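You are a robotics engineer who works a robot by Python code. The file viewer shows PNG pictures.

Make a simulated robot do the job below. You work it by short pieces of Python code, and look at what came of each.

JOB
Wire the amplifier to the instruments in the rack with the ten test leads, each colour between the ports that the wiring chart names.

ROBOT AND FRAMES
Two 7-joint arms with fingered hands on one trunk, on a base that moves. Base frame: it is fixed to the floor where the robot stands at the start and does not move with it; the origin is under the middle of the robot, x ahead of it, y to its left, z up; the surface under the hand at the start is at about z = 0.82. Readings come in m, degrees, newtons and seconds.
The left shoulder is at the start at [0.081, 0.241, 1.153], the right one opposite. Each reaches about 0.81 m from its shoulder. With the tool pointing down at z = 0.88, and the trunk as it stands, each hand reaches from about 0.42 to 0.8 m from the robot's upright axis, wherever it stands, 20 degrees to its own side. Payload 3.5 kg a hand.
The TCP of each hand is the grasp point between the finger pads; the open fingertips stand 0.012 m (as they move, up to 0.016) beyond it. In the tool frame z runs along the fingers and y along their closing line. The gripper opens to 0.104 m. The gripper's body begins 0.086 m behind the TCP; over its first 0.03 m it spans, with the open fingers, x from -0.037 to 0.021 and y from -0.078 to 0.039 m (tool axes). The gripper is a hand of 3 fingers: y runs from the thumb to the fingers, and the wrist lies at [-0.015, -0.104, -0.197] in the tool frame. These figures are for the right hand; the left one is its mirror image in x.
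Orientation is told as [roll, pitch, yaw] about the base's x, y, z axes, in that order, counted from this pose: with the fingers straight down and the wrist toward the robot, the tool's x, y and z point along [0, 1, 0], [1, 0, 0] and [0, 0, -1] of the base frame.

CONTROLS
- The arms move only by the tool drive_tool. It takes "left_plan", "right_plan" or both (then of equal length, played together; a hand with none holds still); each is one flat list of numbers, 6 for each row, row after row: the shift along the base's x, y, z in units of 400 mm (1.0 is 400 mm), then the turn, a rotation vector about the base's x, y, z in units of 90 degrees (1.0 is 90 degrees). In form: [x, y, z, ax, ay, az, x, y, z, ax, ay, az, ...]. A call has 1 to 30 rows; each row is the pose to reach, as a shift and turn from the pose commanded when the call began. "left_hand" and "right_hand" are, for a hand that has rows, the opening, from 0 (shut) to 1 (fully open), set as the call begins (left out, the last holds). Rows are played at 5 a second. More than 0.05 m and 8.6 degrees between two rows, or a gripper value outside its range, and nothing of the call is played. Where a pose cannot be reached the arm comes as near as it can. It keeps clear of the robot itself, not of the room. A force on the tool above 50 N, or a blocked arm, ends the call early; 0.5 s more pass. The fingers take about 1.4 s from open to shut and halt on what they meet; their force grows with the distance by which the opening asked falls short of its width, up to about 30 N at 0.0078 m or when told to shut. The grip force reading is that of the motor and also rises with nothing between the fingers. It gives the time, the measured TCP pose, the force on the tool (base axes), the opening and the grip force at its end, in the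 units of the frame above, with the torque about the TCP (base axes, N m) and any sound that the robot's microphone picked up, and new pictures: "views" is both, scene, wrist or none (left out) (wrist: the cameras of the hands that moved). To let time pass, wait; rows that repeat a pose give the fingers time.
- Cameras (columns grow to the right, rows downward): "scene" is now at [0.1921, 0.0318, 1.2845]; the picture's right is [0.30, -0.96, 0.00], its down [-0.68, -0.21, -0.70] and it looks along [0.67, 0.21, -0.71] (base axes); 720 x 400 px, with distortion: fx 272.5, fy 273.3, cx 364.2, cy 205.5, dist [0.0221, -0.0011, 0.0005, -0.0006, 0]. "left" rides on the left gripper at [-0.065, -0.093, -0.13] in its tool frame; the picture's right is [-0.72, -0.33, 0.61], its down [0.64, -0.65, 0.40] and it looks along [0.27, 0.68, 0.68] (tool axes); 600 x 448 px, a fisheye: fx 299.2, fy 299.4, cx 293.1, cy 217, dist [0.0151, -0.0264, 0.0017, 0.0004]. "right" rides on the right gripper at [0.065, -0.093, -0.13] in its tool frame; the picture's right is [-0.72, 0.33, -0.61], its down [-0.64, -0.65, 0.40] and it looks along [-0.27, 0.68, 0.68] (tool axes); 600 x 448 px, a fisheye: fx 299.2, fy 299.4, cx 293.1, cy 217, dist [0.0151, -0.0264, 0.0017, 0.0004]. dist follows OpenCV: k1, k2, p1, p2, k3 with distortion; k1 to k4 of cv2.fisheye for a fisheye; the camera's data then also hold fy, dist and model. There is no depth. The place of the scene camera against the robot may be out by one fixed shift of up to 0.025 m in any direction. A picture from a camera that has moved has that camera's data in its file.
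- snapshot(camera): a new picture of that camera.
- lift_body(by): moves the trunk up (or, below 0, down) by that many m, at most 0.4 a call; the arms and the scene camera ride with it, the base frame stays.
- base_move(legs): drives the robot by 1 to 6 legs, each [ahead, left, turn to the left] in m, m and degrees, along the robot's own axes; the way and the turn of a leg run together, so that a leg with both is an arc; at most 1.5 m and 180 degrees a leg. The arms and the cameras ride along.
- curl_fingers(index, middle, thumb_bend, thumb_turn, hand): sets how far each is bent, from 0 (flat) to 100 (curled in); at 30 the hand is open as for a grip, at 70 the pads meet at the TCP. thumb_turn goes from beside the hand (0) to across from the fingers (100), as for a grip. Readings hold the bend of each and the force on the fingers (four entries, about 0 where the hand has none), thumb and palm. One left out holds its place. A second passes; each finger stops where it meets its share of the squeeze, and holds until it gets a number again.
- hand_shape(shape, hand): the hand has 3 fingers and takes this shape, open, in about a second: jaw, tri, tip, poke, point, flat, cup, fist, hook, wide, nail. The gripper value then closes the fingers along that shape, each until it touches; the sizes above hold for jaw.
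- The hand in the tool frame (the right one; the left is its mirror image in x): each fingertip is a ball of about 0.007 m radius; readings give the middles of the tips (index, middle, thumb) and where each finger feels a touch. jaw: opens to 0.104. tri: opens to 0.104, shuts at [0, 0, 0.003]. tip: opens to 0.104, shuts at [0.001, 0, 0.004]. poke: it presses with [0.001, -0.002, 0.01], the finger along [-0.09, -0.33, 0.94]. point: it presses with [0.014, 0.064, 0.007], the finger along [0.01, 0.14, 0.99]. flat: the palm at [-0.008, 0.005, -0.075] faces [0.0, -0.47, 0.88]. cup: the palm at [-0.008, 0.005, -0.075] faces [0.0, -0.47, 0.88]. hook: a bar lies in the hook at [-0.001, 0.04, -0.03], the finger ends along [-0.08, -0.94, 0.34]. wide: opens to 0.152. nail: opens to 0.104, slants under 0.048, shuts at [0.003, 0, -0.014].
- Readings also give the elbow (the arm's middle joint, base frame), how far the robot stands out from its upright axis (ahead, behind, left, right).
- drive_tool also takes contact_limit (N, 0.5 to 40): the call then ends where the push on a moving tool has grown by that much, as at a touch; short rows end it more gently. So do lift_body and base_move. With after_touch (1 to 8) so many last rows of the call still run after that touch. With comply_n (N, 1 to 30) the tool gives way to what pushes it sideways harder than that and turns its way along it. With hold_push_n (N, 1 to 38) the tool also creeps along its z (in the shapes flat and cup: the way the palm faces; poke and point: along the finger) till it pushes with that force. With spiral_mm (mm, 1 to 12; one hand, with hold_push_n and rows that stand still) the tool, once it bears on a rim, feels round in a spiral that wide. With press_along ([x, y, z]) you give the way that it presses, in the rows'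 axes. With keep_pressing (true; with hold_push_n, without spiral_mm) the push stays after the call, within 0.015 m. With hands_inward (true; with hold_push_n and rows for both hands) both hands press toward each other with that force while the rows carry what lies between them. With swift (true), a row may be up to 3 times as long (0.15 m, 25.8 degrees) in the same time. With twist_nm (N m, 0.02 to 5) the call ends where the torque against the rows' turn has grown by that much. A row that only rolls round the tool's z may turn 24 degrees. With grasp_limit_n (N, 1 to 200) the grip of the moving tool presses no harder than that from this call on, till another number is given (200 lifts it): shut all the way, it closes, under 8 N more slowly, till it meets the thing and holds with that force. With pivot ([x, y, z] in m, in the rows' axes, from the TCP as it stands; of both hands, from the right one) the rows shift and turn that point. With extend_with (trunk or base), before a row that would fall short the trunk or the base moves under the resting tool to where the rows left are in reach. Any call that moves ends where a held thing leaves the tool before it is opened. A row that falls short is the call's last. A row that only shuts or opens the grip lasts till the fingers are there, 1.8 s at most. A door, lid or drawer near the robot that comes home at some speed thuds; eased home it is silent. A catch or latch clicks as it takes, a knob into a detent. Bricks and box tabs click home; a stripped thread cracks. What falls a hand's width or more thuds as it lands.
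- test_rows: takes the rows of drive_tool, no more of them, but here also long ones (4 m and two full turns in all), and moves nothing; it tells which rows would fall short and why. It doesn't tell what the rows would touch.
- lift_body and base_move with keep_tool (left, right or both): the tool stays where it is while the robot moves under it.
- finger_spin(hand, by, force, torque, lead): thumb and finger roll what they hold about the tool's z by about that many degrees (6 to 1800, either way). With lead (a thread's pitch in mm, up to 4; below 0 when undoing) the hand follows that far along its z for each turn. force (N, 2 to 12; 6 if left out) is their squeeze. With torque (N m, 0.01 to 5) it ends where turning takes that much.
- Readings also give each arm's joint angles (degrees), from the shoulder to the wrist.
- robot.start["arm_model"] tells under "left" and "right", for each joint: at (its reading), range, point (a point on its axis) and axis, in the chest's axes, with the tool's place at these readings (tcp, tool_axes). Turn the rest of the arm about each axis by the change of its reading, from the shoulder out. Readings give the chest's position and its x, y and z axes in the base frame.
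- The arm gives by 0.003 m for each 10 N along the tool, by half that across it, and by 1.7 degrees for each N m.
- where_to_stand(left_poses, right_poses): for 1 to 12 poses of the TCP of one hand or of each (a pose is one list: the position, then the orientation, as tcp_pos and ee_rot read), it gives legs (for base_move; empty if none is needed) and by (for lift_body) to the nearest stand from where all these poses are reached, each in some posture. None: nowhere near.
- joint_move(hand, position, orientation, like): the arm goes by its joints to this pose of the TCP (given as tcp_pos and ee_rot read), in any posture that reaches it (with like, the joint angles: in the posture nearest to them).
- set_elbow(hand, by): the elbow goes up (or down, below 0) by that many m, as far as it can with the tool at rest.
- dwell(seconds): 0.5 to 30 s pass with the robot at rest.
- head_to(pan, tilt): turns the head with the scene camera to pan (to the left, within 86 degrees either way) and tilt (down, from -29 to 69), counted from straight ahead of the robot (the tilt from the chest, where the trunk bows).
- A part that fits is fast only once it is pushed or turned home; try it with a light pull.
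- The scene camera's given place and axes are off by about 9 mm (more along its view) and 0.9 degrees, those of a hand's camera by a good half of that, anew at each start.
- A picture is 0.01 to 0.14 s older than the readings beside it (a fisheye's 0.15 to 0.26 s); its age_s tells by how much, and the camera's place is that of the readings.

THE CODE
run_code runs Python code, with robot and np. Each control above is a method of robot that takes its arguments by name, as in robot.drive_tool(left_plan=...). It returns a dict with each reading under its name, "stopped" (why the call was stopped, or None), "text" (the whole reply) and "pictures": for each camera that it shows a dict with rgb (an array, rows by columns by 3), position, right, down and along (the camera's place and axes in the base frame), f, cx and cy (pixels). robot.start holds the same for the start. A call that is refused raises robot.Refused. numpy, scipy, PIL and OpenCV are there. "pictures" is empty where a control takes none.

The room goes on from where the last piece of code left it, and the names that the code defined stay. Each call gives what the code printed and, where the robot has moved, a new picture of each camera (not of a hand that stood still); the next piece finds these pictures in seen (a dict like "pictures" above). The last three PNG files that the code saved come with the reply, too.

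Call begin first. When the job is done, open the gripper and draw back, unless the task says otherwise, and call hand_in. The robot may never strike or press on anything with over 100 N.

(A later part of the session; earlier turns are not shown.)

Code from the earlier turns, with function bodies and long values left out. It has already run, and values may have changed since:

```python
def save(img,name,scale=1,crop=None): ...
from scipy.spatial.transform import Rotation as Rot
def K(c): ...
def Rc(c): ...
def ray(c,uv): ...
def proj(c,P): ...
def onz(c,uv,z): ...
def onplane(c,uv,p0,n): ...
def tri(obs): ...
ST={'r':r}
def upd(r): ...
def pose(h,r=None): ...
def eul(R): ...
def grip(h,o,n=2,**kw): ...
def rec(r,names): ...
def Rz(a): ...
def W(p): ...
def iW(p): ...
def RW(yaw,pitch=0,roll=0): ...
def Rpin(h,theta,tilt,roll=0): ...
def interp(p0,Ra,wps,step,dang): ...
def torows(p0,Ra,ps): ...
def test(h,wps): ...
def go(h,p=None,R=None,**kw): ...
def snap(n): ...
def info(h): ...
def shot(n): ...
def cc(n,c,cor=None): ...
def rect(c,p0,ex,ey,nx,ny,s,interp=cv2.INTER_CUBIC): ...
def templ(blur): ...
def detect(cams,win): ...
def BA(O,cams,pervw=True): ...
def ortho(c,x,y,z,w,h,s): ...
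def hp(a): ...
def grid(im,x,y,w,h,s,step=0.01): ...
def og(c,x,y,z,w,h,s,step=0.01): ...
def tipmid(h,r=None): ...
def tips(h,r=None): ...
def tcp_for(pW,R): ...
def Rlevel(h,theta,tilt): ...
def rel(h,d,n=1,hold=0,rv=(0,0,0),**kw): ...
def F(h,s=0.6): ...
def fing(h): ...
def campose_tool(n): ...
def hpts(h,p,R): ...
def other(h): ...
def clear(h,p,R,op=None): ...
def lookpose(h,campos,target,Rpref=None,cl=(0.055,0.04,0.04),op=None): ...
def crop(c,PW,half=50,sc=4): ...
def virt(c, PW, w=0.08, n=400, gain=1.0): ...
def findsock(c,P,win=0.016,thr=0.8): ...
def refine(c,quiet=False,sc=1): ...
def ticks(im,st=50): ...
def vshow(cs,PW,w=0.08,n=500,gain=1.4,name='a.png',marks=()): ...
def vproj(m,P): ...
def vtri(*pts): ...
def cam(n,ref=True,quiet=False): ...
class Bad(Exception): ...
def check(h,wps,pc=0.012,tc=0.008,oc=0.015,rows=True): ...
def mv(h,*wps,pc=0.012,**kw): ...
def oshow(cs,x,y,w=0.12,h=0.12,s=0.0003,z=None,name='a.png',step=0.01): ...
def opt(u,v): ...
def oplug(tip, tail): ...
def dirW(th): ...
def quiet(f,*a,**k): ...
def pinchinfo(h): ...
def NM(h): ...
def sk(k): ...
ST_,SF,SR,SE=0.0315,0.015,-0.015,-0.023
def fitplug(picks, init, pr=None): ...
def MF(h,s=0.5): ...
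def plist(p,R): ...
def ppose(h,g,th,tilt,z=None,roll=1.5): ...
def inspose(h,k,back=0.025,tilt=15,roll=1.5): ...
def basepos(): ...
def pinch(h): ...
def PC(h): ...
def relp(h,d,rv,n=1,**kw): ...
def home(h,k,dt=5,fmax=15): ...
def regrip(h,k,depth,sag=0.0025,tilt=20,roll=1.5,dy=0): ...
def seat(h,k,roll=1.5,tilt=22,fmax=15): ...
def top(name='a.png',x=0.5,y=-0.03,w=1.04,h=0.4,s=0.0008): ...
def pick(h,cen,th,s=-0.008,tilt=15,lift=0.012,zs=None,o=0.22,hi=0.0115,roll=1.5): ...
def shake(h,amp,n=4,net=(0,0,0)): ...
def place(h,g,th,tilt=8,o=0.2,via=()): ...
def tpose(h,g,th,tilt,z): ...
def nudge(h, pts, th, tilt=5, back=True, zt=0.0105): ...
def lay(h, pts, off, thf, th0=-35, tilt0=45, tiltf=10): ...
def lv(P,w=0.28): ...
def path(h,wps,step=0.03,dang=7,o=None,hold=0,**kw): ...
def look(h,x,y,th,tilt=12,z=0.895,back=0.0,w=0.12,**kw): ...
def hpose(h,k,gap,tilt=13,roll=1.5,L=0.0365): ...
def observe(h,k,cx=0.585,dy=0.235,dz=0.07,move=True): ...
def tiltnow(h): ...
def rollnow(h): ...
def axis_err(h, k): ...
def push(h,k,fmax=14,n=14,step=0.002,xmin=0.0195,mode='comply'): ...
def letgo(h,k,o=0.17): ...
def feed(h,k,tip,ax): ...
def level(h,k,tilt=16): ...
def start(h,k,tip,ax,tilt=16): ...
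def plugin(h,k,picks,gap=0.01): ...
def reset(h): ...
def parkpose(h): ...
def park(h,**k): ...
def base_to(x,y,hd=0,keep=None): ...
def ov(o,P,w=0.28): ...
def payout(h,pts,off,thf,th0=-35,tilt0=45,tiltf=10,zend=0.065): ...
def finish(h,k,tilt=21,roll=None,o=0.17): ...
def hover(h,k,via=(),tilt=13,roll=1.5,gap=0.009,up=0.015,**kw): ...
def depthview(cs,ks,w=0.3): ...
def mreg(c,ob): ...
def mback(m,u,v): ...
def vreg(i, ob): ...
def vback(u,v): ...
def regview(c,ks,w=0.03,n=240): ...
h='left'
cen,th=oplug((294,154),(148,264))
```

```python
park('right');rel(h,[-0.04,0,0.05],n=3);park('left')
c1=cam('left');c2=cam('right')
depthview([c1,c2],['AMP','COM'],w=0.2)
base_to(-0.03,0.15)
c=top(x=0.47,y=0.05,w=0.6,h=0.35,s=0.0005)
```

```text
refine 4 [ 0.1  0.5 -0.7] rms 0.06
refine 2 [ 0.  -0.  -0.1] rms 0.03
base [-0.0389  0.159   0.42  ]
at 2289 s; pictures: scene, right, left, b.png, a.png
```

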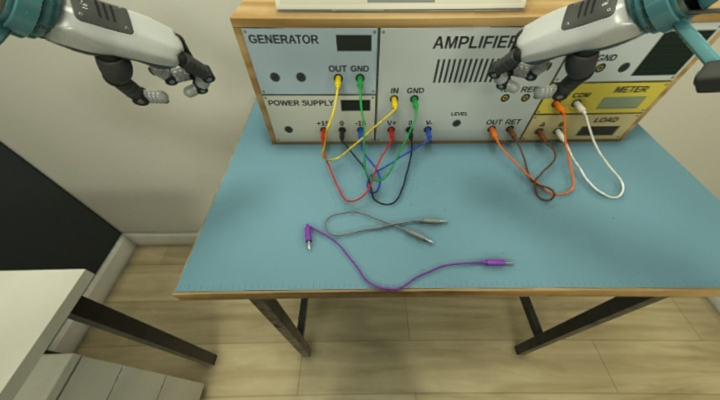

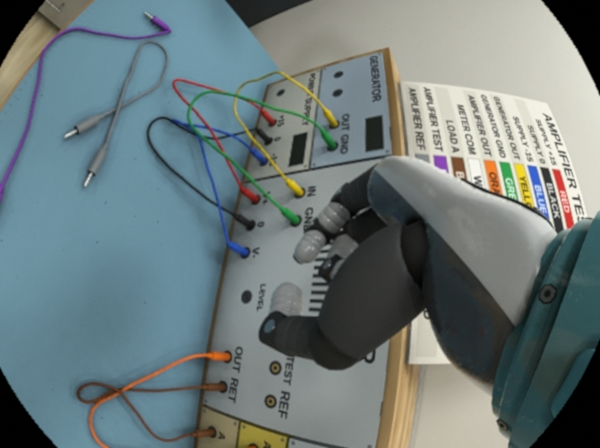

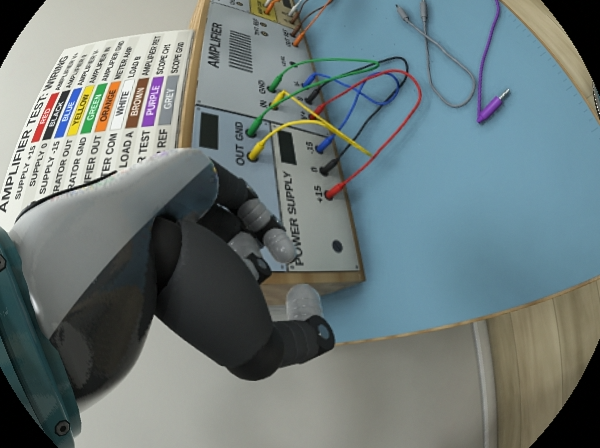

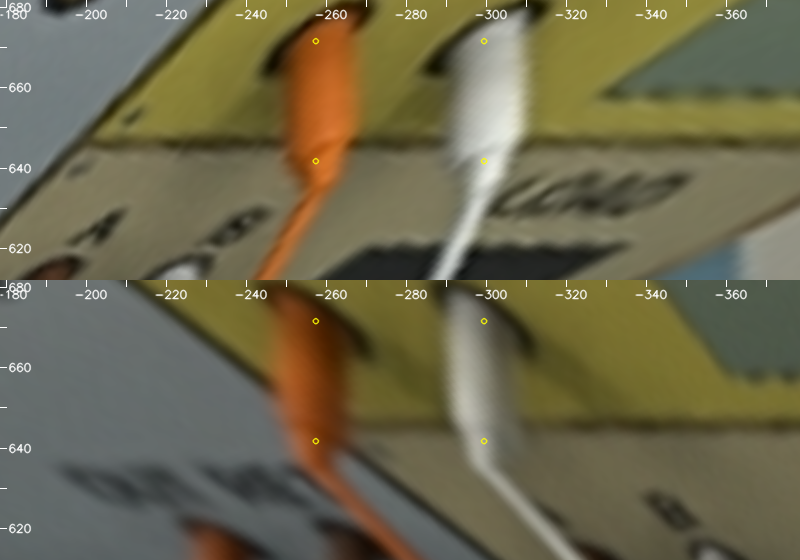

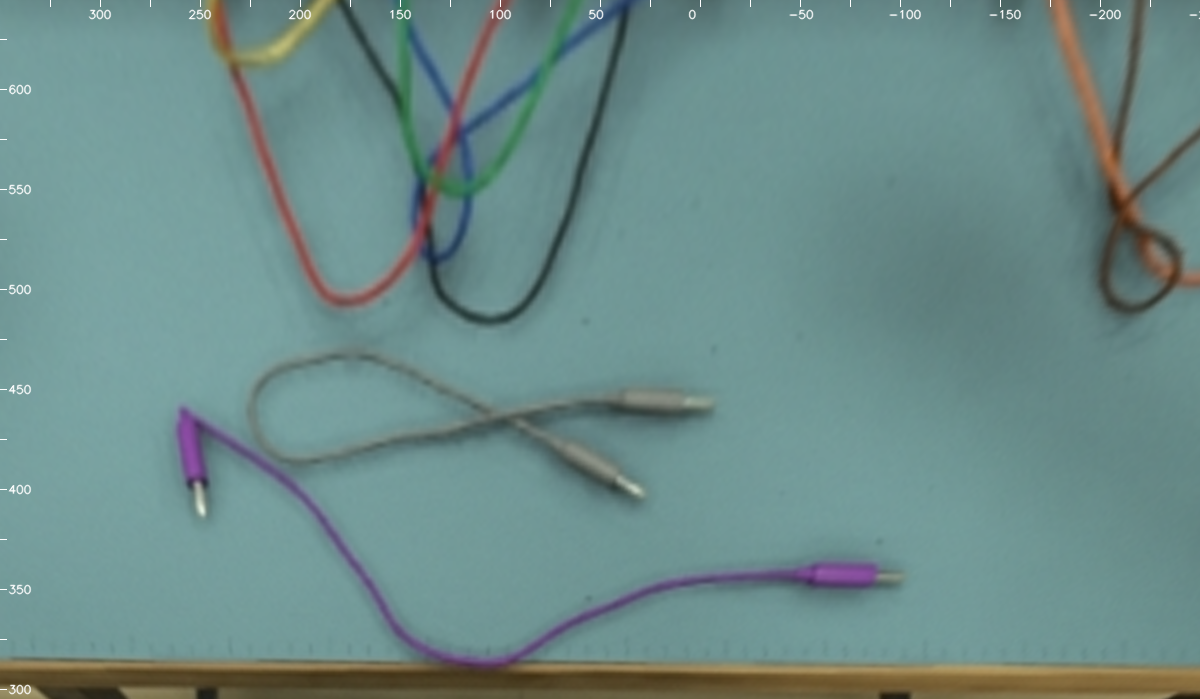

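```python
h='left'
wps=[ppose(h,[0.47,0.2,1.0],-10,12),ppose(h,[0.45,0.08,0.96],-60,12),ppose(h,[0.444,0.025,0.90],-92,12),ppose(h,[0.444,0.025,0.826],-92,12)]
print(check(h,wps));info(h);info('right');print(pose('right')[0],iW(pose('right')[0]))
```

```text
clearance left [0.0593 0.0028 0.0037]
left left hand would fall short: row 14, 15, 16, 17, 18 (row 14: joint 2 at its end (1 is at the shoulder); short by 0.004 m and 2.0 degrees; the last pose is in reach with the trunk moved by -0.15 m; with extend_with the robot looks for a place from which the rows are in reach)
left fingertips at the last pose, as now bent (base frame): [[0.392, 0.17, 0.826], [0.412, 0.173, 0.861], [0.423, 0.181, 0.827]]
False
left W [0.5041 0.4041 1.039 ] eul [ 24.9   0.1 -64.6] F [-0.1 -0.2  0.3] op 0.0179 gf 0.1 q [103.1, 63.7, -78.9, 113.1, 85.2, -60.1, -21.2]
right W [ 0.5088 -0.0763  1.0411] eul [-25.1   0.   65.3] F [-0.1 -1.1 -0.4] op 0.0174 gf 0.0 q [84.4, 58.6, -54.9, 112.6, -101.0, 70.9, 157.6]
[0.5039 0.1039 1.0411] [ 0.5088 -0.0763  1.0411]
at 2289 s; pictures: scene
```

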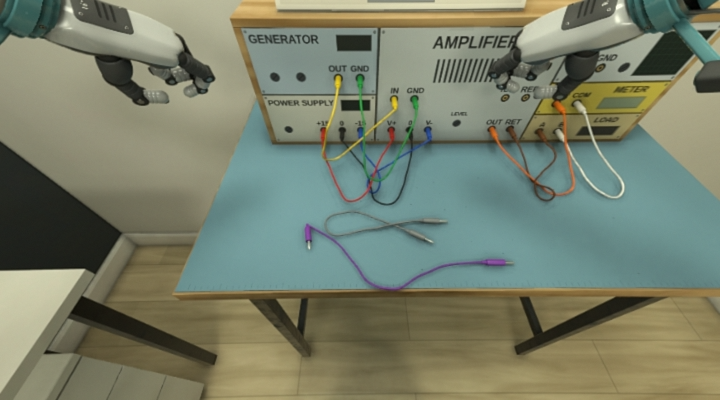

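```python
h='right'
base_to(-0.06,0.12)
mv(h,ppose(h,[0.46,-0.03,0.99],-45,14))
c=look(h,0.444,0.022,-92,z=0.90,w=0.14,tilt=12);info(h)
```

```text
base [-0.0574  0.1175 -0.28  ]
right right hand would fall short: row 2, 3, 4, 5, 6 (row 2: joint 5, 7 at its end (1 is at the shoulder); short by 0.007 m and 3.0 degrees; another posture of the arm reaches the last pose; with extend_with the robot looks for a place from which the rows are in reach)
right fingertips at the last pose, as now bent (base frame): [[0.426, 0.178, 0.898], [0.408, 0.168, 0.933], [0.395, 0.169, 0.898]]
Traceback (most recent call last):
  File "code177", line 4, in <module>
    c=look(h,0.444,0.022,-92,z=0.90,w=0.14,tilt=12);info(h)
  File "code75", line 19, in look
    mv(h,*wp,ppose(h,g,th,tilt,z),**kw);c=cam(h,quiet=True);oshow([c],x,y,w,w,w/400);return c
    ~~^^^^^^^^^^^^^^^^^^^^^^^^^^^^^^^^^
  File "code21", line 17, in mv
    if not check(h,wps,pc): raise Bad('not moved')
                            ^^^^^^^^^^^^^^^^^^^^^^
Bad: not moved
at 2292 s; pictures: scene, right, left
```

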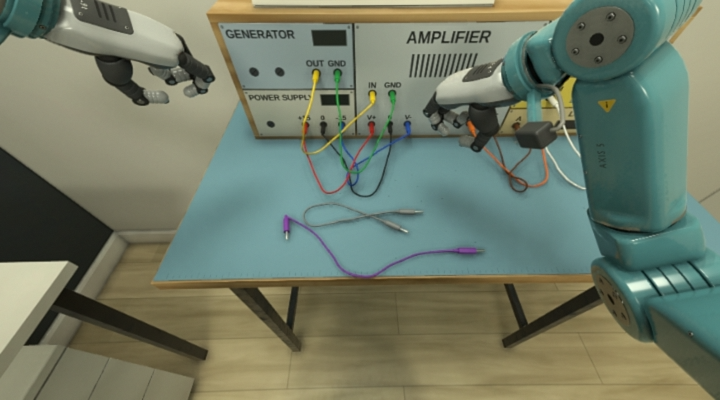

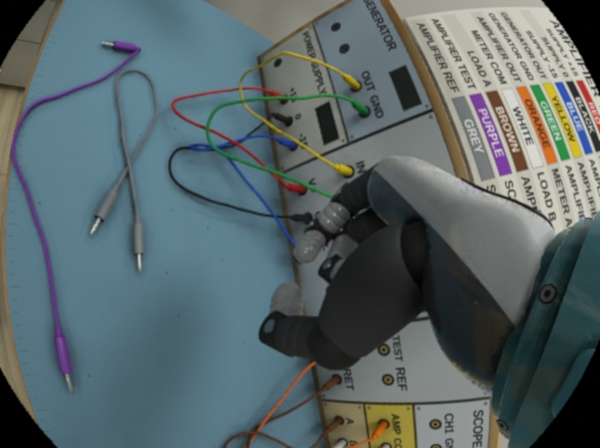

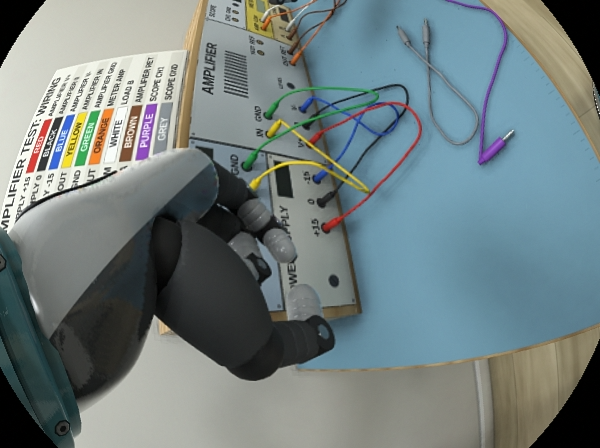

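```python
info(h)
am=robot.start['arm_model']['right'];print(am.keys() if isinstance(am,dict) else type(am));print(am)
print([k for k in ST['r'].keys()])
```

```text
right W [ 0.4652 -0.0337  0.9776] eul [-13.7  -1.3  45.1] F [-0.7  0.7 -0.3] op 0.0174 gf 0.2 q [52.9, 19.4, -21.3, 118.4, -141.6, 105.4, 172.4]
dict_keys(['at', 'range', 'point', 'axis', 'slides', 'tcp', 'tool_axes'])
{'at': [117.68, 26.61, -52.22, 83.22, 67.53, -115.16, 45.79], 'range': [[-66.0, 170.0], [-23.0, 147.0], [-147.0, 147.0], [2.0, 144.0], [-164.0, 164.0], [-115.0, 115.0], [-172.0, 172.0]], 'point': [[0.02, -0.1735, 0.0], [0.02, -0.2405, 0.0], [0.0916, -0.281, 0.0376], [0.2596, -0.3553, 0.1456], [0.293, -0.3127, 0.222], [0.3161, -0.1898, 0.3641], [0.3562, -0.1899, 0.3265]], 'axis': [[0.0, -1.0, 0.0], [0.4646, 0.0, -0.8855], [0.7918, -0.4479, 0.4154], [-0.6102, -0.5478, 0.5724], [0.122, 0.6488, 0.7511], [0.4902, -0.6974, 0.5228], [0.7292, -0.0004, -0.6843]], 'slides': [False, False, False, False, False, False, False], 'tcp': [0.4527, -0.1748, 0.1876], 'tool_axes': [[0.0004, 1.0, -0.0002], [0.9853, -0.0004, 0.1706], [0.1706, -0.0002, -0.9853]]}
['stopped', 'text', 't', 'left_tcp_pos', 'left_ee_rot', 'left_force', 'left_ft_torque', 'left_opening', 'left_finger_force', 'left_shape', 'left_bend', 'left_finger forces', 'left_fingertips', 'left_joint angles', 'left_elbow', 'right_tcp_pos', 'right_ee_rot', 'right_force', 'right_ft_torque', 'right_opening', 'right_finger_force', 'right_shape', 'right_bend', 'right_finger forces', 'right_fingertips', 'right_joint angles', 'right_elbow', "right joints allow a turn about the tool's z of", 'trunk travel left (down, up)', 'robot x, y, heading', 'stands out', 'chest position', 'chest axes', 'head pan, tilt', 'pictures']
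at 2292 s; pictures: none, as the robot has not moved
```

```python
def fk(h,q):
    am=robot.start['arm_model'][h];R=np.eye(3);t=np.zeros(3);js=[]
    for i in range(7):
        a=np.array(am['axis'][i]);a=a/np.linalg.norm(a);p=np.array(am['point'][i]);Ri=Rot.from_rotvec(a*np.radians(q[i]-am['at'][i])).as_matrix()
        js.append(R@p+t);t=t+R@(p-Ri@p);R=R@Ri
    C=np.array(ST['r']['chest axes']).T;c=np.array(ST['r']['chest position'])
    return c+C@(R@np.array(am['tcp'])+t),C@R@np.array(am['tool_axes']).T,[c+C@j for j in js]
q=np.array(ST['r']['right_joint angles']);p,R,js=fk(h,q);print(iW(p),iW(pose(h)[0]),np.round(R-pose(h)[1],2))
q2=q.copy();q2[4]+=180;q2[5]*=-1;q2[6]-=180
for f in np.linspace(0,1,9):
    p,R,js=fk(h,q+(q2-q)*f);print(round(f,2),np.round(iW(p),3),np.round(clear(h,p,R),3),np.round(iW(js[5]),3))
```

```text
[ 0.4666 -0.0344  0.978 ] [ 0.4652 -0.0337  0.9776] [[-0. -0. -0.]
 [-0.  0.  0.]
 [ 0.  0. -0.]]
0.0 [ 0.467 -0.034  0.978] [0.156 0.142 0.268] [ 0.367 -0.089  1.171]
0.12 [0.463 0.068 1.043] [0.188 0.199 0.175] [ 0.367 -0.089  1.171]
0.25 [0.434 0.123 1.152] [0.216 0.25  0.154] [ 0.367 -0.089  1.171]
0.38 [0.426 0.105 1.265] [0.221 0.283 0.222] [ 0.367 -0.089  1.171]
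0.5 [0.468 0.036 1.326] [0.18  0.291 0.274] [ 0.367 -0.089  1.171]
0.62 [ 0.54  -0.028  1.299] [0.114 0.291 0.273] [ 0.367 -0.089  1.171]
0.75 [ 0.586 -0.049  1.195] [0.062 0.291 0.268] [ 0.367 -0.089  1.171]
0.88 [ 0.559 -0.037  1.069] [0.079 0.221 0.276] [ 0.367 -0.089  1.171]
1.0 [ 0.467 -0.034  0.978] [0.156 0.141 0.268] [ 0.367 -0.089  1.171]
at 2292 s; pictures: none, as the robot has not moved
```

```python
mv(h,ppose(h,[0.47,-0.05,1.10],-10,20));base_to(-0.13,0.10)
p,R=ppose(h,[0.40,-0.08,1.15],-10,25);mv(h,(p,R));info(h)
q=np.array(ST['r']['right_joint angles']);q2=q.copy();q2[4]+=180;q2[5]*=-1;q2[6]-=180
try:
    r=upd(robot.joint_move(hand=h,position=list(map(float,ST['r']['right_tcp_pos'])),orientation=list(map(float,ST['r']['right_ee_rot'])),like=[float(x) for x in q2]));print(r['stopped'])
except robot.Refused as e: print('refused',e)
info(h)
```

```text
base [-0.1272  0.1025  0.02  ]
right W [ 0.4108 -0.0803  1.1401] eul [-24.7  -1.6  80. ] F [-0.2 -0.7  0.5] op 0.0174 gf 0.0 q [82.9, 33.4, -26.0, 101.2, -100.9, 100.3, 145.5]
None
right W [ 0.4109 -0.0802  1.1404] eul [-24.7  -1.8  79.9] F [-0.3  0.  -0.6] op 0.0175 gf 0.0 q [94.6, 45.7, -47.1, 101.3, 91.4, -83.9, -33.1]
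at 2301 s; pictures: scene, right, left
```

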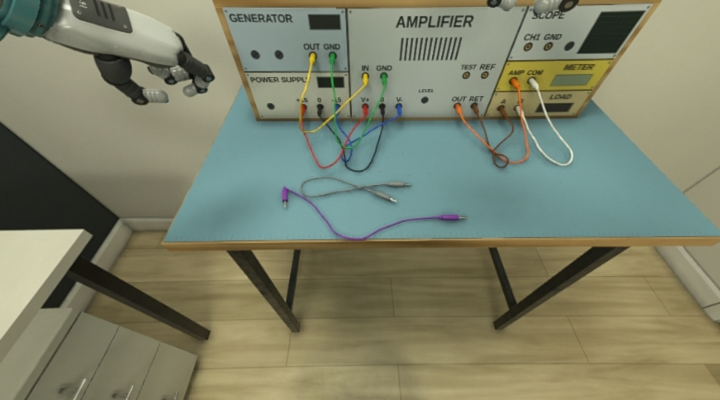

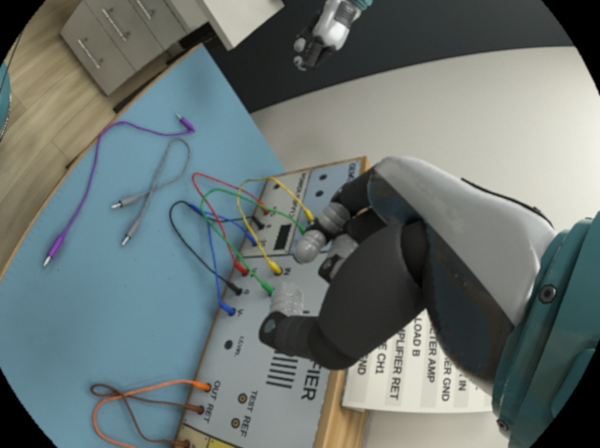

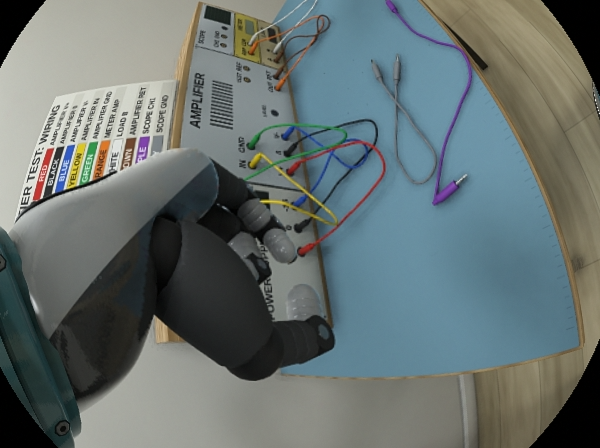

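```python
base_to(-0.08,0.10)
mv(h,ppose(h,[0.45,-0.03,0.99],-45,14))
c=look(h,0.444,0.022,-92,z=0.90,w=0.14,tilt=12);info(h)
```

```text
base [-0.0843  0.097   0.42  ]
right W [0.4467 0.0174 0.8873] eul [-12.4  -1.2  -1.9] F [ 0.5  0.  -0.1] op 0.0175 gf 0.0 q [72.0, 19.5, -70.5, 106.7, 24.9, -106.1, 65.4]
at 2307 s; pictures: scene, right, left, a.png
```

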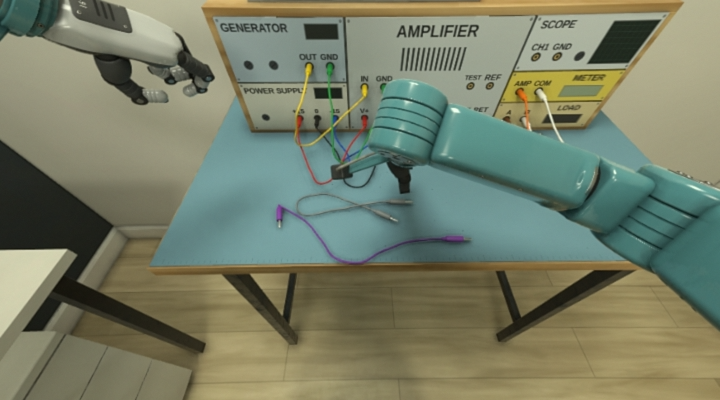

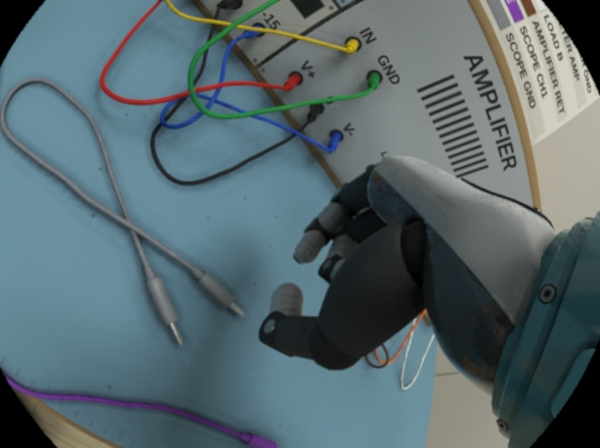

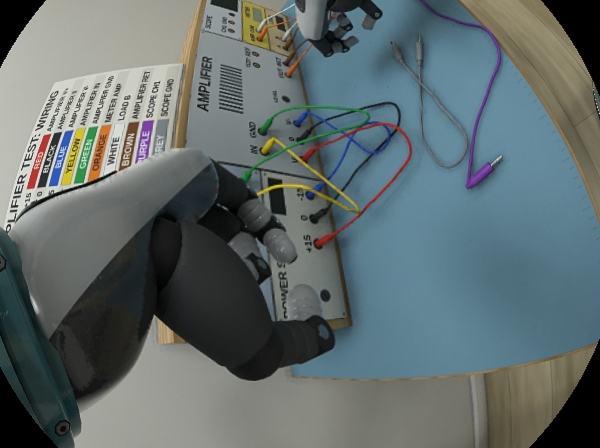

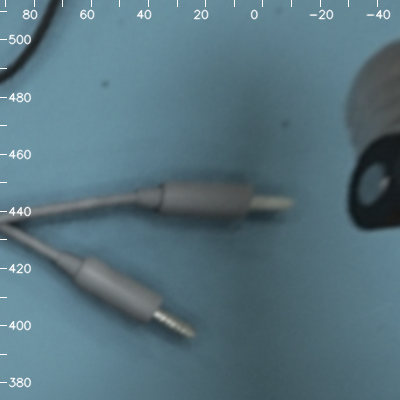

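```python
cen,th=oplug((295,204),(137,198))
pick(h,cen,th,s=-0.005,tilt=12,o=0.2)
def plugclear(h,p,R,ks):
    P,rad=hpts(h,p,R);return {k:round(float(min(min(np.linalg.norm(P-(sk(k)-[d,0,max(0,d-0.06)*0.3]),axis=1)-rad) for d in np.linspace(0,0.14,15))-0.0055),3) for k in ks}
S=sk('REF')
for dz in(0.07,0.09):
    p,Rl=lookpose('left',[0.585,S[1]+0.235,S[2]+dz],S-[0.02,0,0],cl=(0.035,0.04,0.05),op=hpose('right','REF',0.009,13,2))
    print(plugclear('left',p,Rl,['IN','aGND','gGND','gOUT']))
```

```text
plug [0.4436 0.0197 0.8255] -92.2 len 0.0553
t 2314.0 op 0.0073 gf 5.8 gap 21.9 z [0.8272 0.8289] touch [array([-3.6,  0.4, -3.9]), array([ 7. , -0.1, -2. ])] F [2.  0.  2.5]
t 2317.1 op 0.0059 gf 6.0 gap 20.7 z [0.8382 0.8384] touch [array([-5.1, -0.3, -1.2]), array([ 5.5, -0.9,  0.1])] F [-0.2 -0.6  0.4]
look left tcp [ 0.6182 -0.0951  1.0875] [  97.   -0. -132.] clear [0.0239 0.1505 0.05  ] (480, 130)
{'IN': 0.033, 'aGND': 0.034, 'gGND': 0.053, 'gOUT': 0.073}
look left tcp [ 0.6202 -0.1001  1.0965] [  93.    2. -132.] clear [0.0219 0.1717 0.0515] (480, 130)
{'IN': 0.052, 'aGND': 0.053, 'gGND': 0.063, 'gOUT': 0.096}
at 2317 s; pictures: scene, right
```

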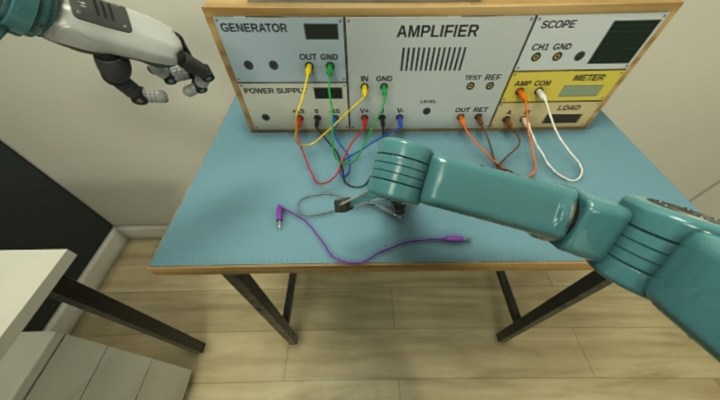

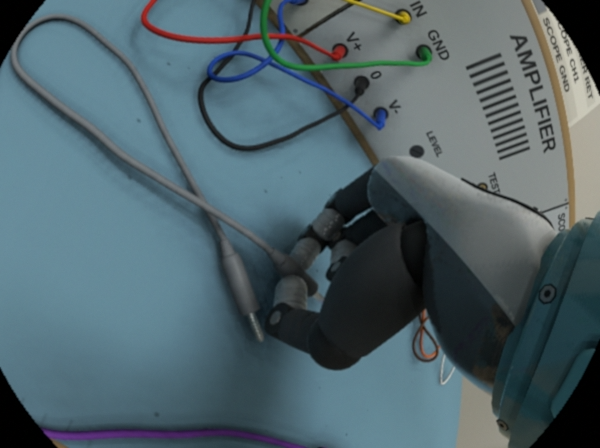

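```python
mv(h,ppose(h,[0.44,0.025,0.90],-85,12),ppose(h,[0.44,0.0,0.98],-55,12),ppose(h,[0.45,-0.09,1.0],-25,12),step=0.012,dang=4);pinchinfo(h)
base_to(-0.04,-0.06,keep=h)
mv(h,ppose(h,[0.47,-0.18,0.99],-5,12),ppose(h,[0.53,-0.187,0.975],0,12),step=0.012,dang=4);pinchinfo(h)
```

```text
t 2325.7 op 0.0057 gf 5.6 gap 20.7 z [1.0013 1.0015] touch [array([-2.1, -5.2, -0.1]), array([1.2, 6.3, 0. ])] F [ 0.1  0.6 -0.4]
base [-0.0401 -0.0561 -0.38  ]
t 2332.8 op 0.0051 gf 5.3 gap 21.4 z [0.9729 0.9716] touch [array([ 1.2, -5. , -0.2]), array([0.3, 6. , 0.4])] F [-0.1  0.9 -0.6]
at 2333 s; pictures: scene, right, left
```

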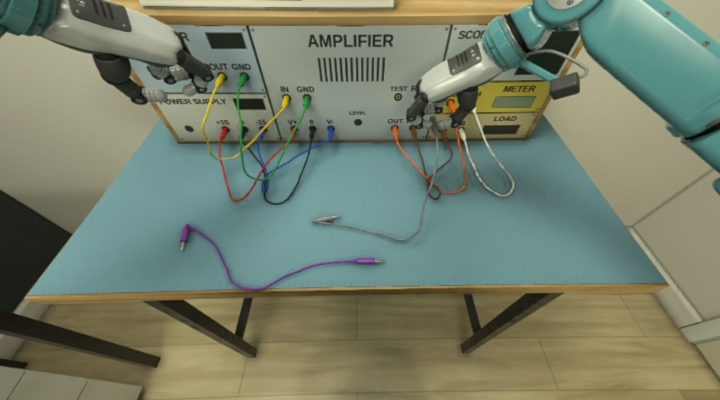

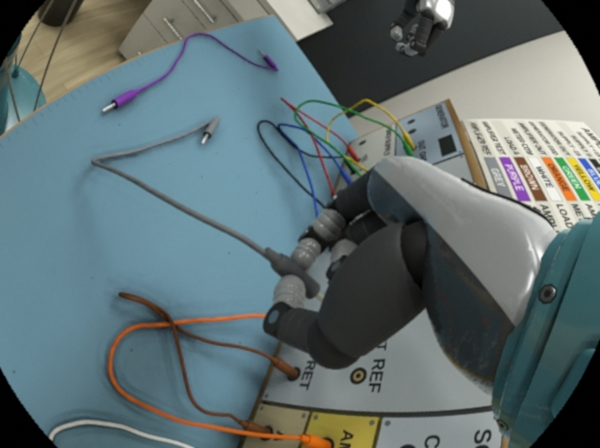

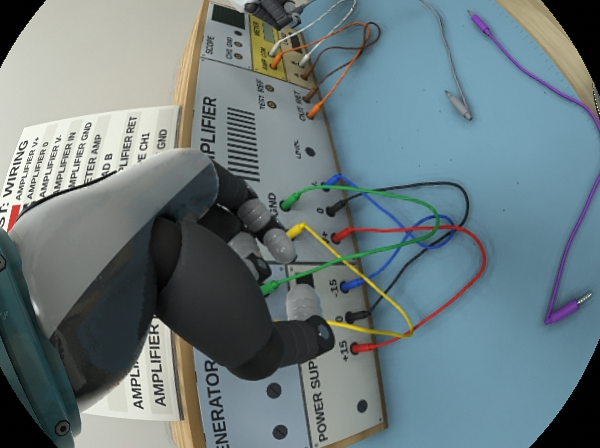

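```python
base_to(0.03,-0.17,keep=h)
hover(h,'REF',roll=3,dz=0.08)
```

```text
base [ 0.0306 -0.17    0.52  ]
right W [ 0.6318 -0.1846  0.9259] eul [-13.1  -3.1  90. ] F [ 1.3 -0.7  0.7] op 0.0057 gf 5.5 q [79.8, 18.8, -60.2, 72.9, 84.0, -67.7, -49.3]
look left tcp [ 0.6192 -0.0977  1.092 ] [  95.    1. -132.] clear [0.0229 0.1611 0.0526] (480, 130)
t 2343.7 op 0.0056 gf 5.1 gap 20.8 z [0.9395 0.9394] touch [array([ 0.8, -5.3,  0.1]), array([-0.3,  6. ,  0.3])] F [ 0.5 -0.5 -0.5]
pinch [-46.3   0.4  -0. ]
at 2344 s; pictures: scene, right, left, a.png
```

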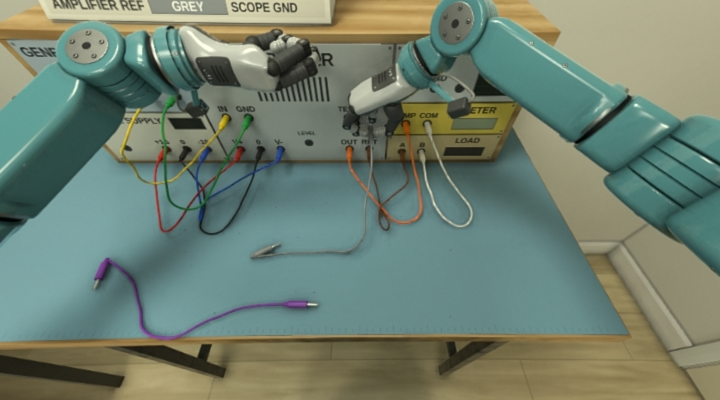

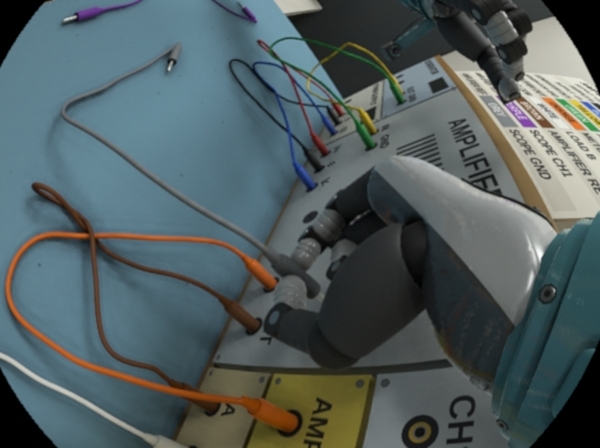

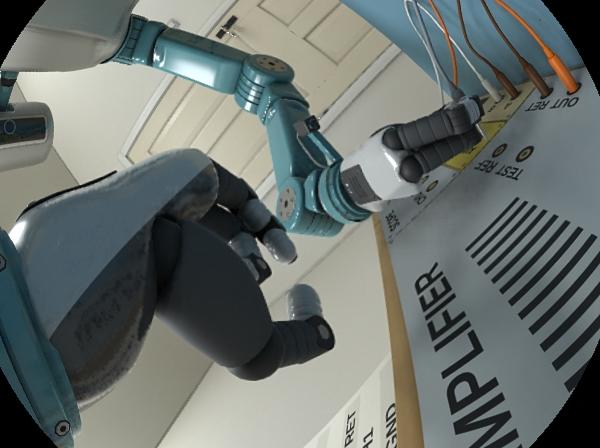

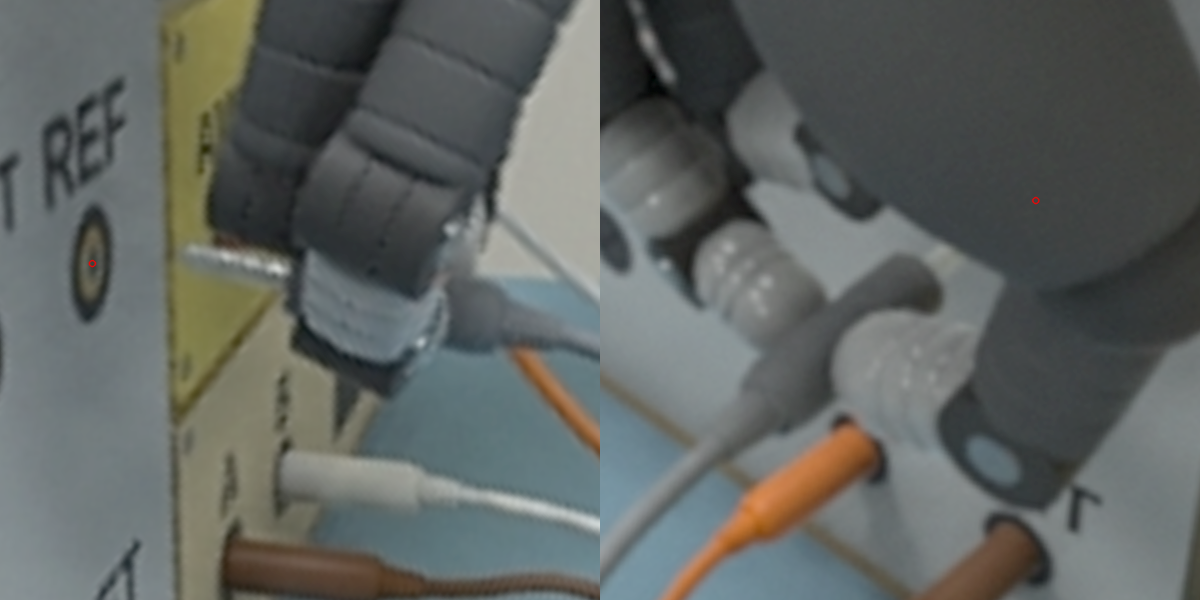

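```python
plugin(h,'REF',[(183,256,ST_),(289,277,SF),(560,335,SE),(716,448,SE),(920,277,SF),(946,261,None)],0.013)
```

```text
tip [ 0.659  -0.1884  0.9414] yaw 1.3 pitch 8.2 res [ 0.2  0.1 -0.1 -0.1  0.3  0.   0.  -0.  -0.4  0.3 -0.3]
offset mm [13.1  1.2 -2.2]
contact depth 4.0 [-2.  -0.8 -0.3] L 33.1
level [-1.4 -6.9] [-0.8  0.2 -1. ] [-28.3   1.3   5.4]
x-27.3 e1.5,-0.6 F-2.4,-0.3,-1.2 T0.06 | x-27.1 e0.8,-0.6 F-4.8,0.4,-2.0 T0.06 | x-26.6 e1.1,-0.6 F-6.5,-0.9,-1.9 T0.06 | x-25.8 e1.6,-0.5 F-8.4,-0.5,-1.7 T0.07 | x-23.0 e-0.0,-0.8 F-6.5,0.9,-2.5 T0.08 | x-21.0 e-0.1,-1.5 F-7.8,0.4,-3.1 T0.12 | 
t 2360.9 op 0.004 gf 30.6 gap 17.0 z [0.9423 0.9432] touch [array([ 1.6, -3.9, -1.9]), array([ 1.2,  4. , -0.2])] F [-7.3  1.2 -3.2]
depth 11.2 roll 3.1
x-35.3 e0.8,-0.5 F-2.7,1.3,0.9 T0.04 | x-34.7 e0.2,0.5 F-4.3,1.3,0.1 T0.07 | x-33.5 e2.1,0.1 F-6.6,1.0,1.5 T0.12 | x-32.0 e1.2,1.5 F-8.7,1.2,0.3 T0.08 | x-32.0 e0.4,0.1 F-10.9,-1.2,1.0 T0.08 | x-27.4 e1.5,1.2 F-8.4,-0.3,0.8 T0.05 | x-27.3 e1.8,1.0 F-10.9,-1.3,0.7 T0.07 | x-27.2 e1.8,1.0 F-16.5,-1.5,0.8 T0.08 | x-25.5 e1.5,0.7 F-15.6,0.3,1.6 T0.13 | x-23.8 e1.6,1.1 F-18.3,0.4,1.1 T0.15 | 
t 2379.5 op 0.0042 gf 30.3 gap 20.3 z [0.9457 0.9428] touch [array([ 2.1, -4.5, -5.1]), array([ 3.4,  5.2, -4.2])] F [-18.9   0.4   1.3]
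at 2385 s; pictures: scene, right, a.png
```

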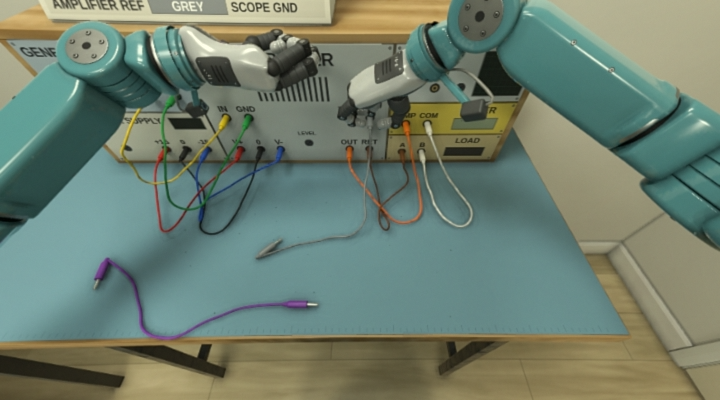

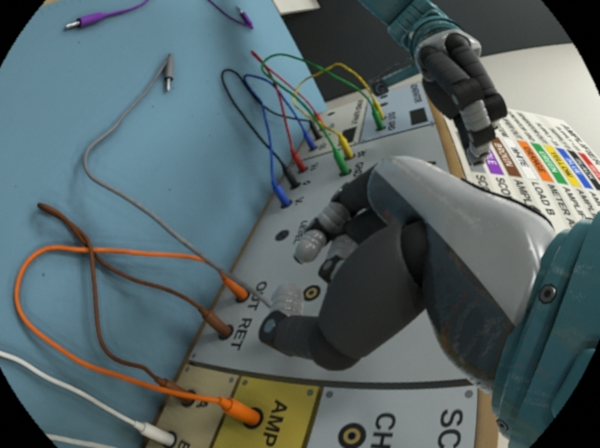

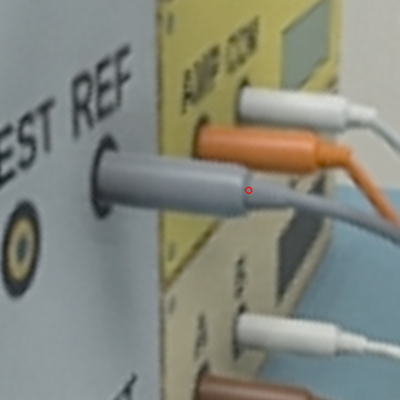

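```python
rel('left',[-0.04,0,0.03],n=2);rel(h,[-0.02,0,0.05],n=2)
park('right');base_to(-0.05,-0.04);park('left')
h='left'
c=look(h,0.445,0.015,10,z=0.905,w=0.16,tilt=12);info(h)
```

```text
base [-0.0493 -0.0359  0.32  ]
left W [0.4501 0.0158 0.8911] eul [ 12.   -1.4 -80. ] F [ 0.3  0.8 -0.7] op 0.0179 gf 0.0 q [85.9, 38.6, -83.5, 108.1, 75.7, -51.1, -14.4]
at 2398 s; pictures: scene, right, left, a.png
```

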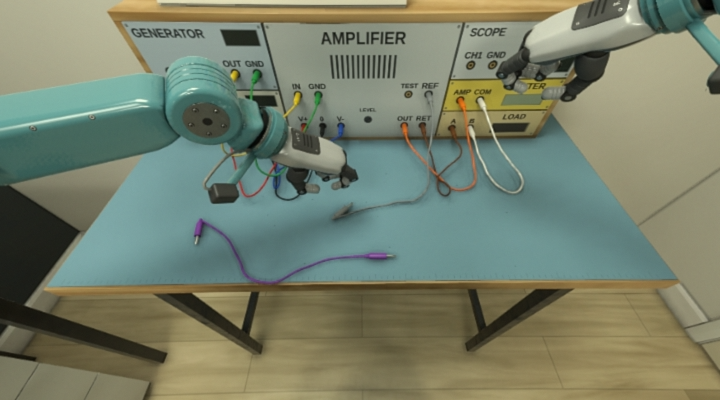

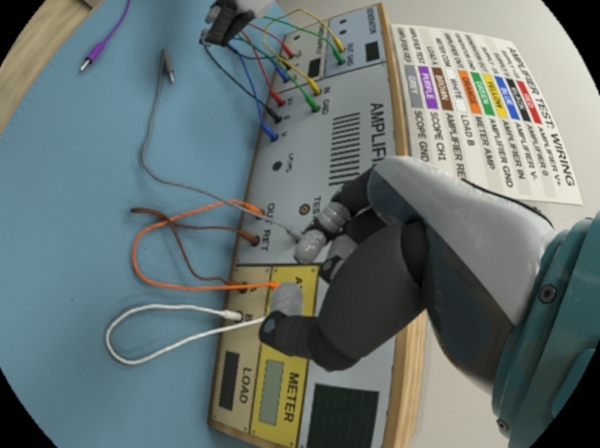

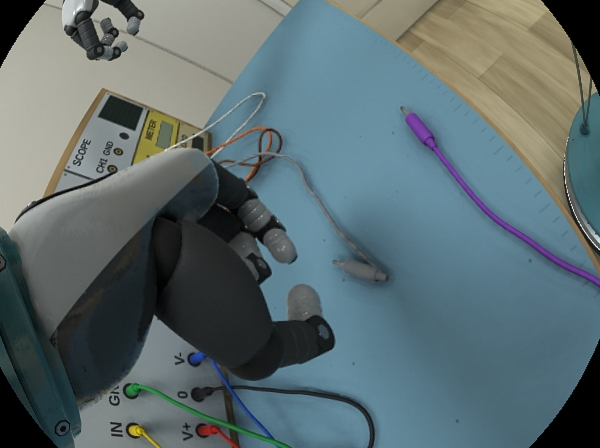

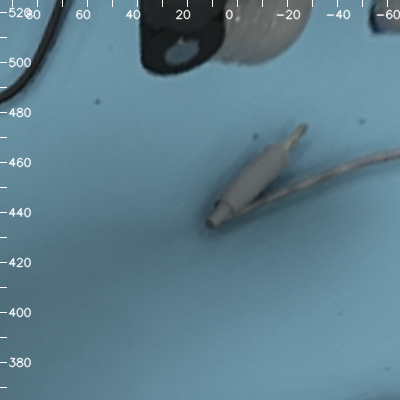

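```python
nudge(h,[[0.458,-0.031],[0.471,-0.013],[0.478,0.003],[0.478,0.015]],55,zt=0.011)
c=look(h,0.455,0.02,20,z=0.90,w=0.12,tilt=12);info(h)
```

```text
tips z [0.8309 0.8321] False
left W [0.4623 0.0214 0.8867] eul [ 12.1  -1.4 -70.1] F [-0.4 -0.   0.2] op 0.0225 gf 0.2 q [85.3, 38.4, -84.2, 108.9, 66.0, -51.9, -0.4]
at 2420 s; pictures: scene, left, a.png
```

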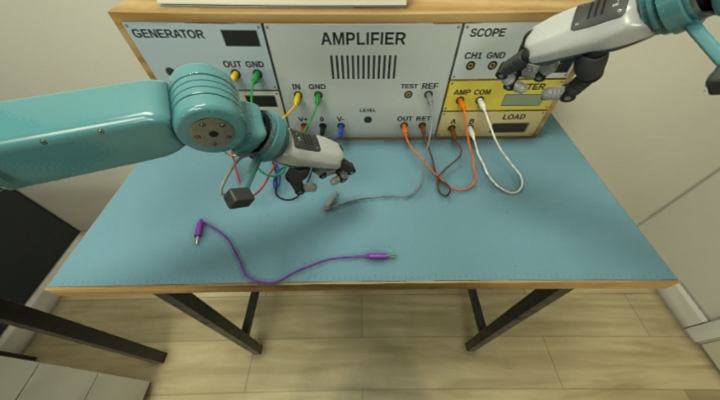

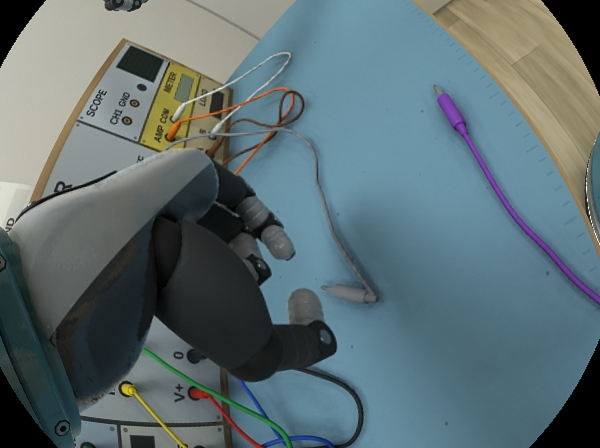

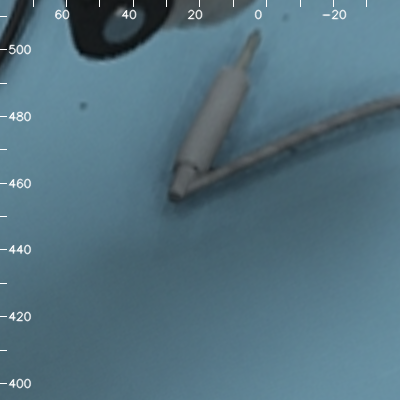

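```python
nudge(h,[[0.495,-0.012],[0.504,0.008],[0.508,0.026],[0.507,0.037]],70,zt=0.0095)
c=look(h,0.48,0.035,15,z=0.90,w=0.12,tilt=12);info(h)
```

```text
tips z [0.8284 0.829 ] False
left W [0.4863 0.0336 0.8846] eul [ 12.1  -2.1 -75.1] F [-0.4  0.3  0.5] op 0.0224 gf 0.1 q [85.3, 38.5, -83.2, 101.5, 76.3, -49.1, -16.1]
at 2443 s; pictures: scene, left, a.png
```

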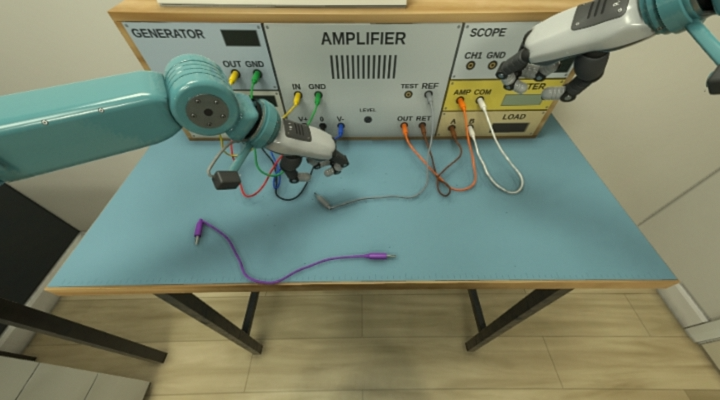

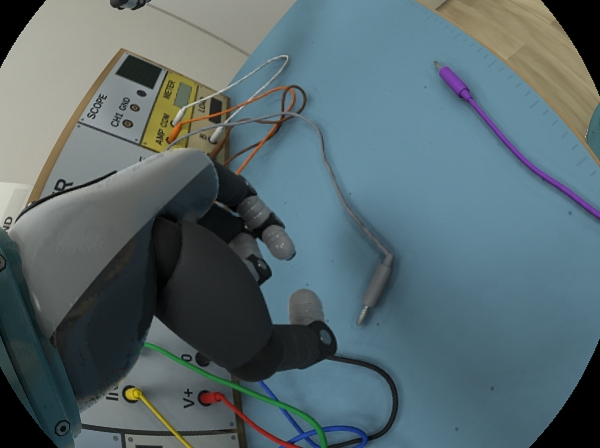

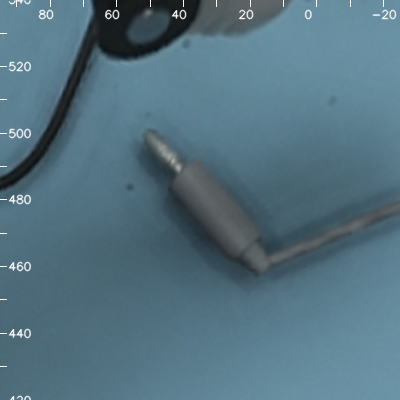

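```python
cen,th=oplug((146,131),(265,269))
pick(h,cen,th,s=-0.006,tilt=12)
mv(h,ppose(h,[0.465,0.01,0.90],35,12),ppose(h,[0.46,-0.08,0.99],10,12),step=0.012,dang=4);pinchinfo(h)
base_to(-0.03,-0.2,keep=h)
mv(h,ppose(h,[0.48,-0.22,1.03],0,12),ppose(h,[0.55,-0.30,1.02],0,12),step=0.012,dang=4);pinchinfo(h)
base_to(0.03,-0.30,keep=h)
hover(h,'sGND',roll=2,dz=0.065)
```

```text
plug [0.4772 0.0309 0.8255] 40.8 len 0.0547
t 2450.1 op 0.0073 gf 6.1 gap 20.7 z [0.8265 0.8286] touch [array([-1.3,  0.7, -2.4]), array([ 4.9, -3.6, -0.8])] F [1.3 0.1 3.7]
t 2452.9 op 0.0047 gf 5.2 gap 20.2 z [0.8381 0.84  ] touch [array([-1.6,  6.7, -4. ]), array([ 4.5, -2.6, -3.8])] F [ 0.  -0.8 -0.3]
t 2456.8 op 0.0046 gf 5.2 gap 20.0 z [0.9871 0.9892] touch [array([ 2.7,  5.9, -4.3]), array([ 2.4, -5.6, -4.3])] F [ 0.1  0.8 -0.1]
base [-0.0327 -0.2038 -0.18  ]
t 2466.2 op 0.0045 gf 5.1 gap 21.9 z [1.017  1.0182] touch [array([ 3.8,  5.9, -4.3]), array([ 1.3, -6.3, -3.4])] F [-0.2 -0.3  0.3]
base [ 0.033  -0.2964  0.62  ]
left W [ 0.632  -0.3027  0.9844] eul [ 12.9  -1.9 -89.8] F [ 0.4 -1.  -1.3] op 0.0045 gf 5.7 q [92.6, 16.2, -70.5, 70.2, 93.2, -66.1, -44.6]
look right tcp [ 0.6172 -0.3847  1.149 ] [-98.  -1. 131.] clear [0.025  0.2084 0.0474] (106, 130)
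t 2476.9 op 0.0045 gf 6.2 gap 21.9 z [0.9969 0.9978] touch [array([ 4.8,  5.4, -3.9]), array([ 1.1, -6.2, -4.2])] F [-0.7  0.1 -0.5]
pinch [-46.7  -1.7   0.2]
at 2477 s; pictures: scene, right, left, a.png
```

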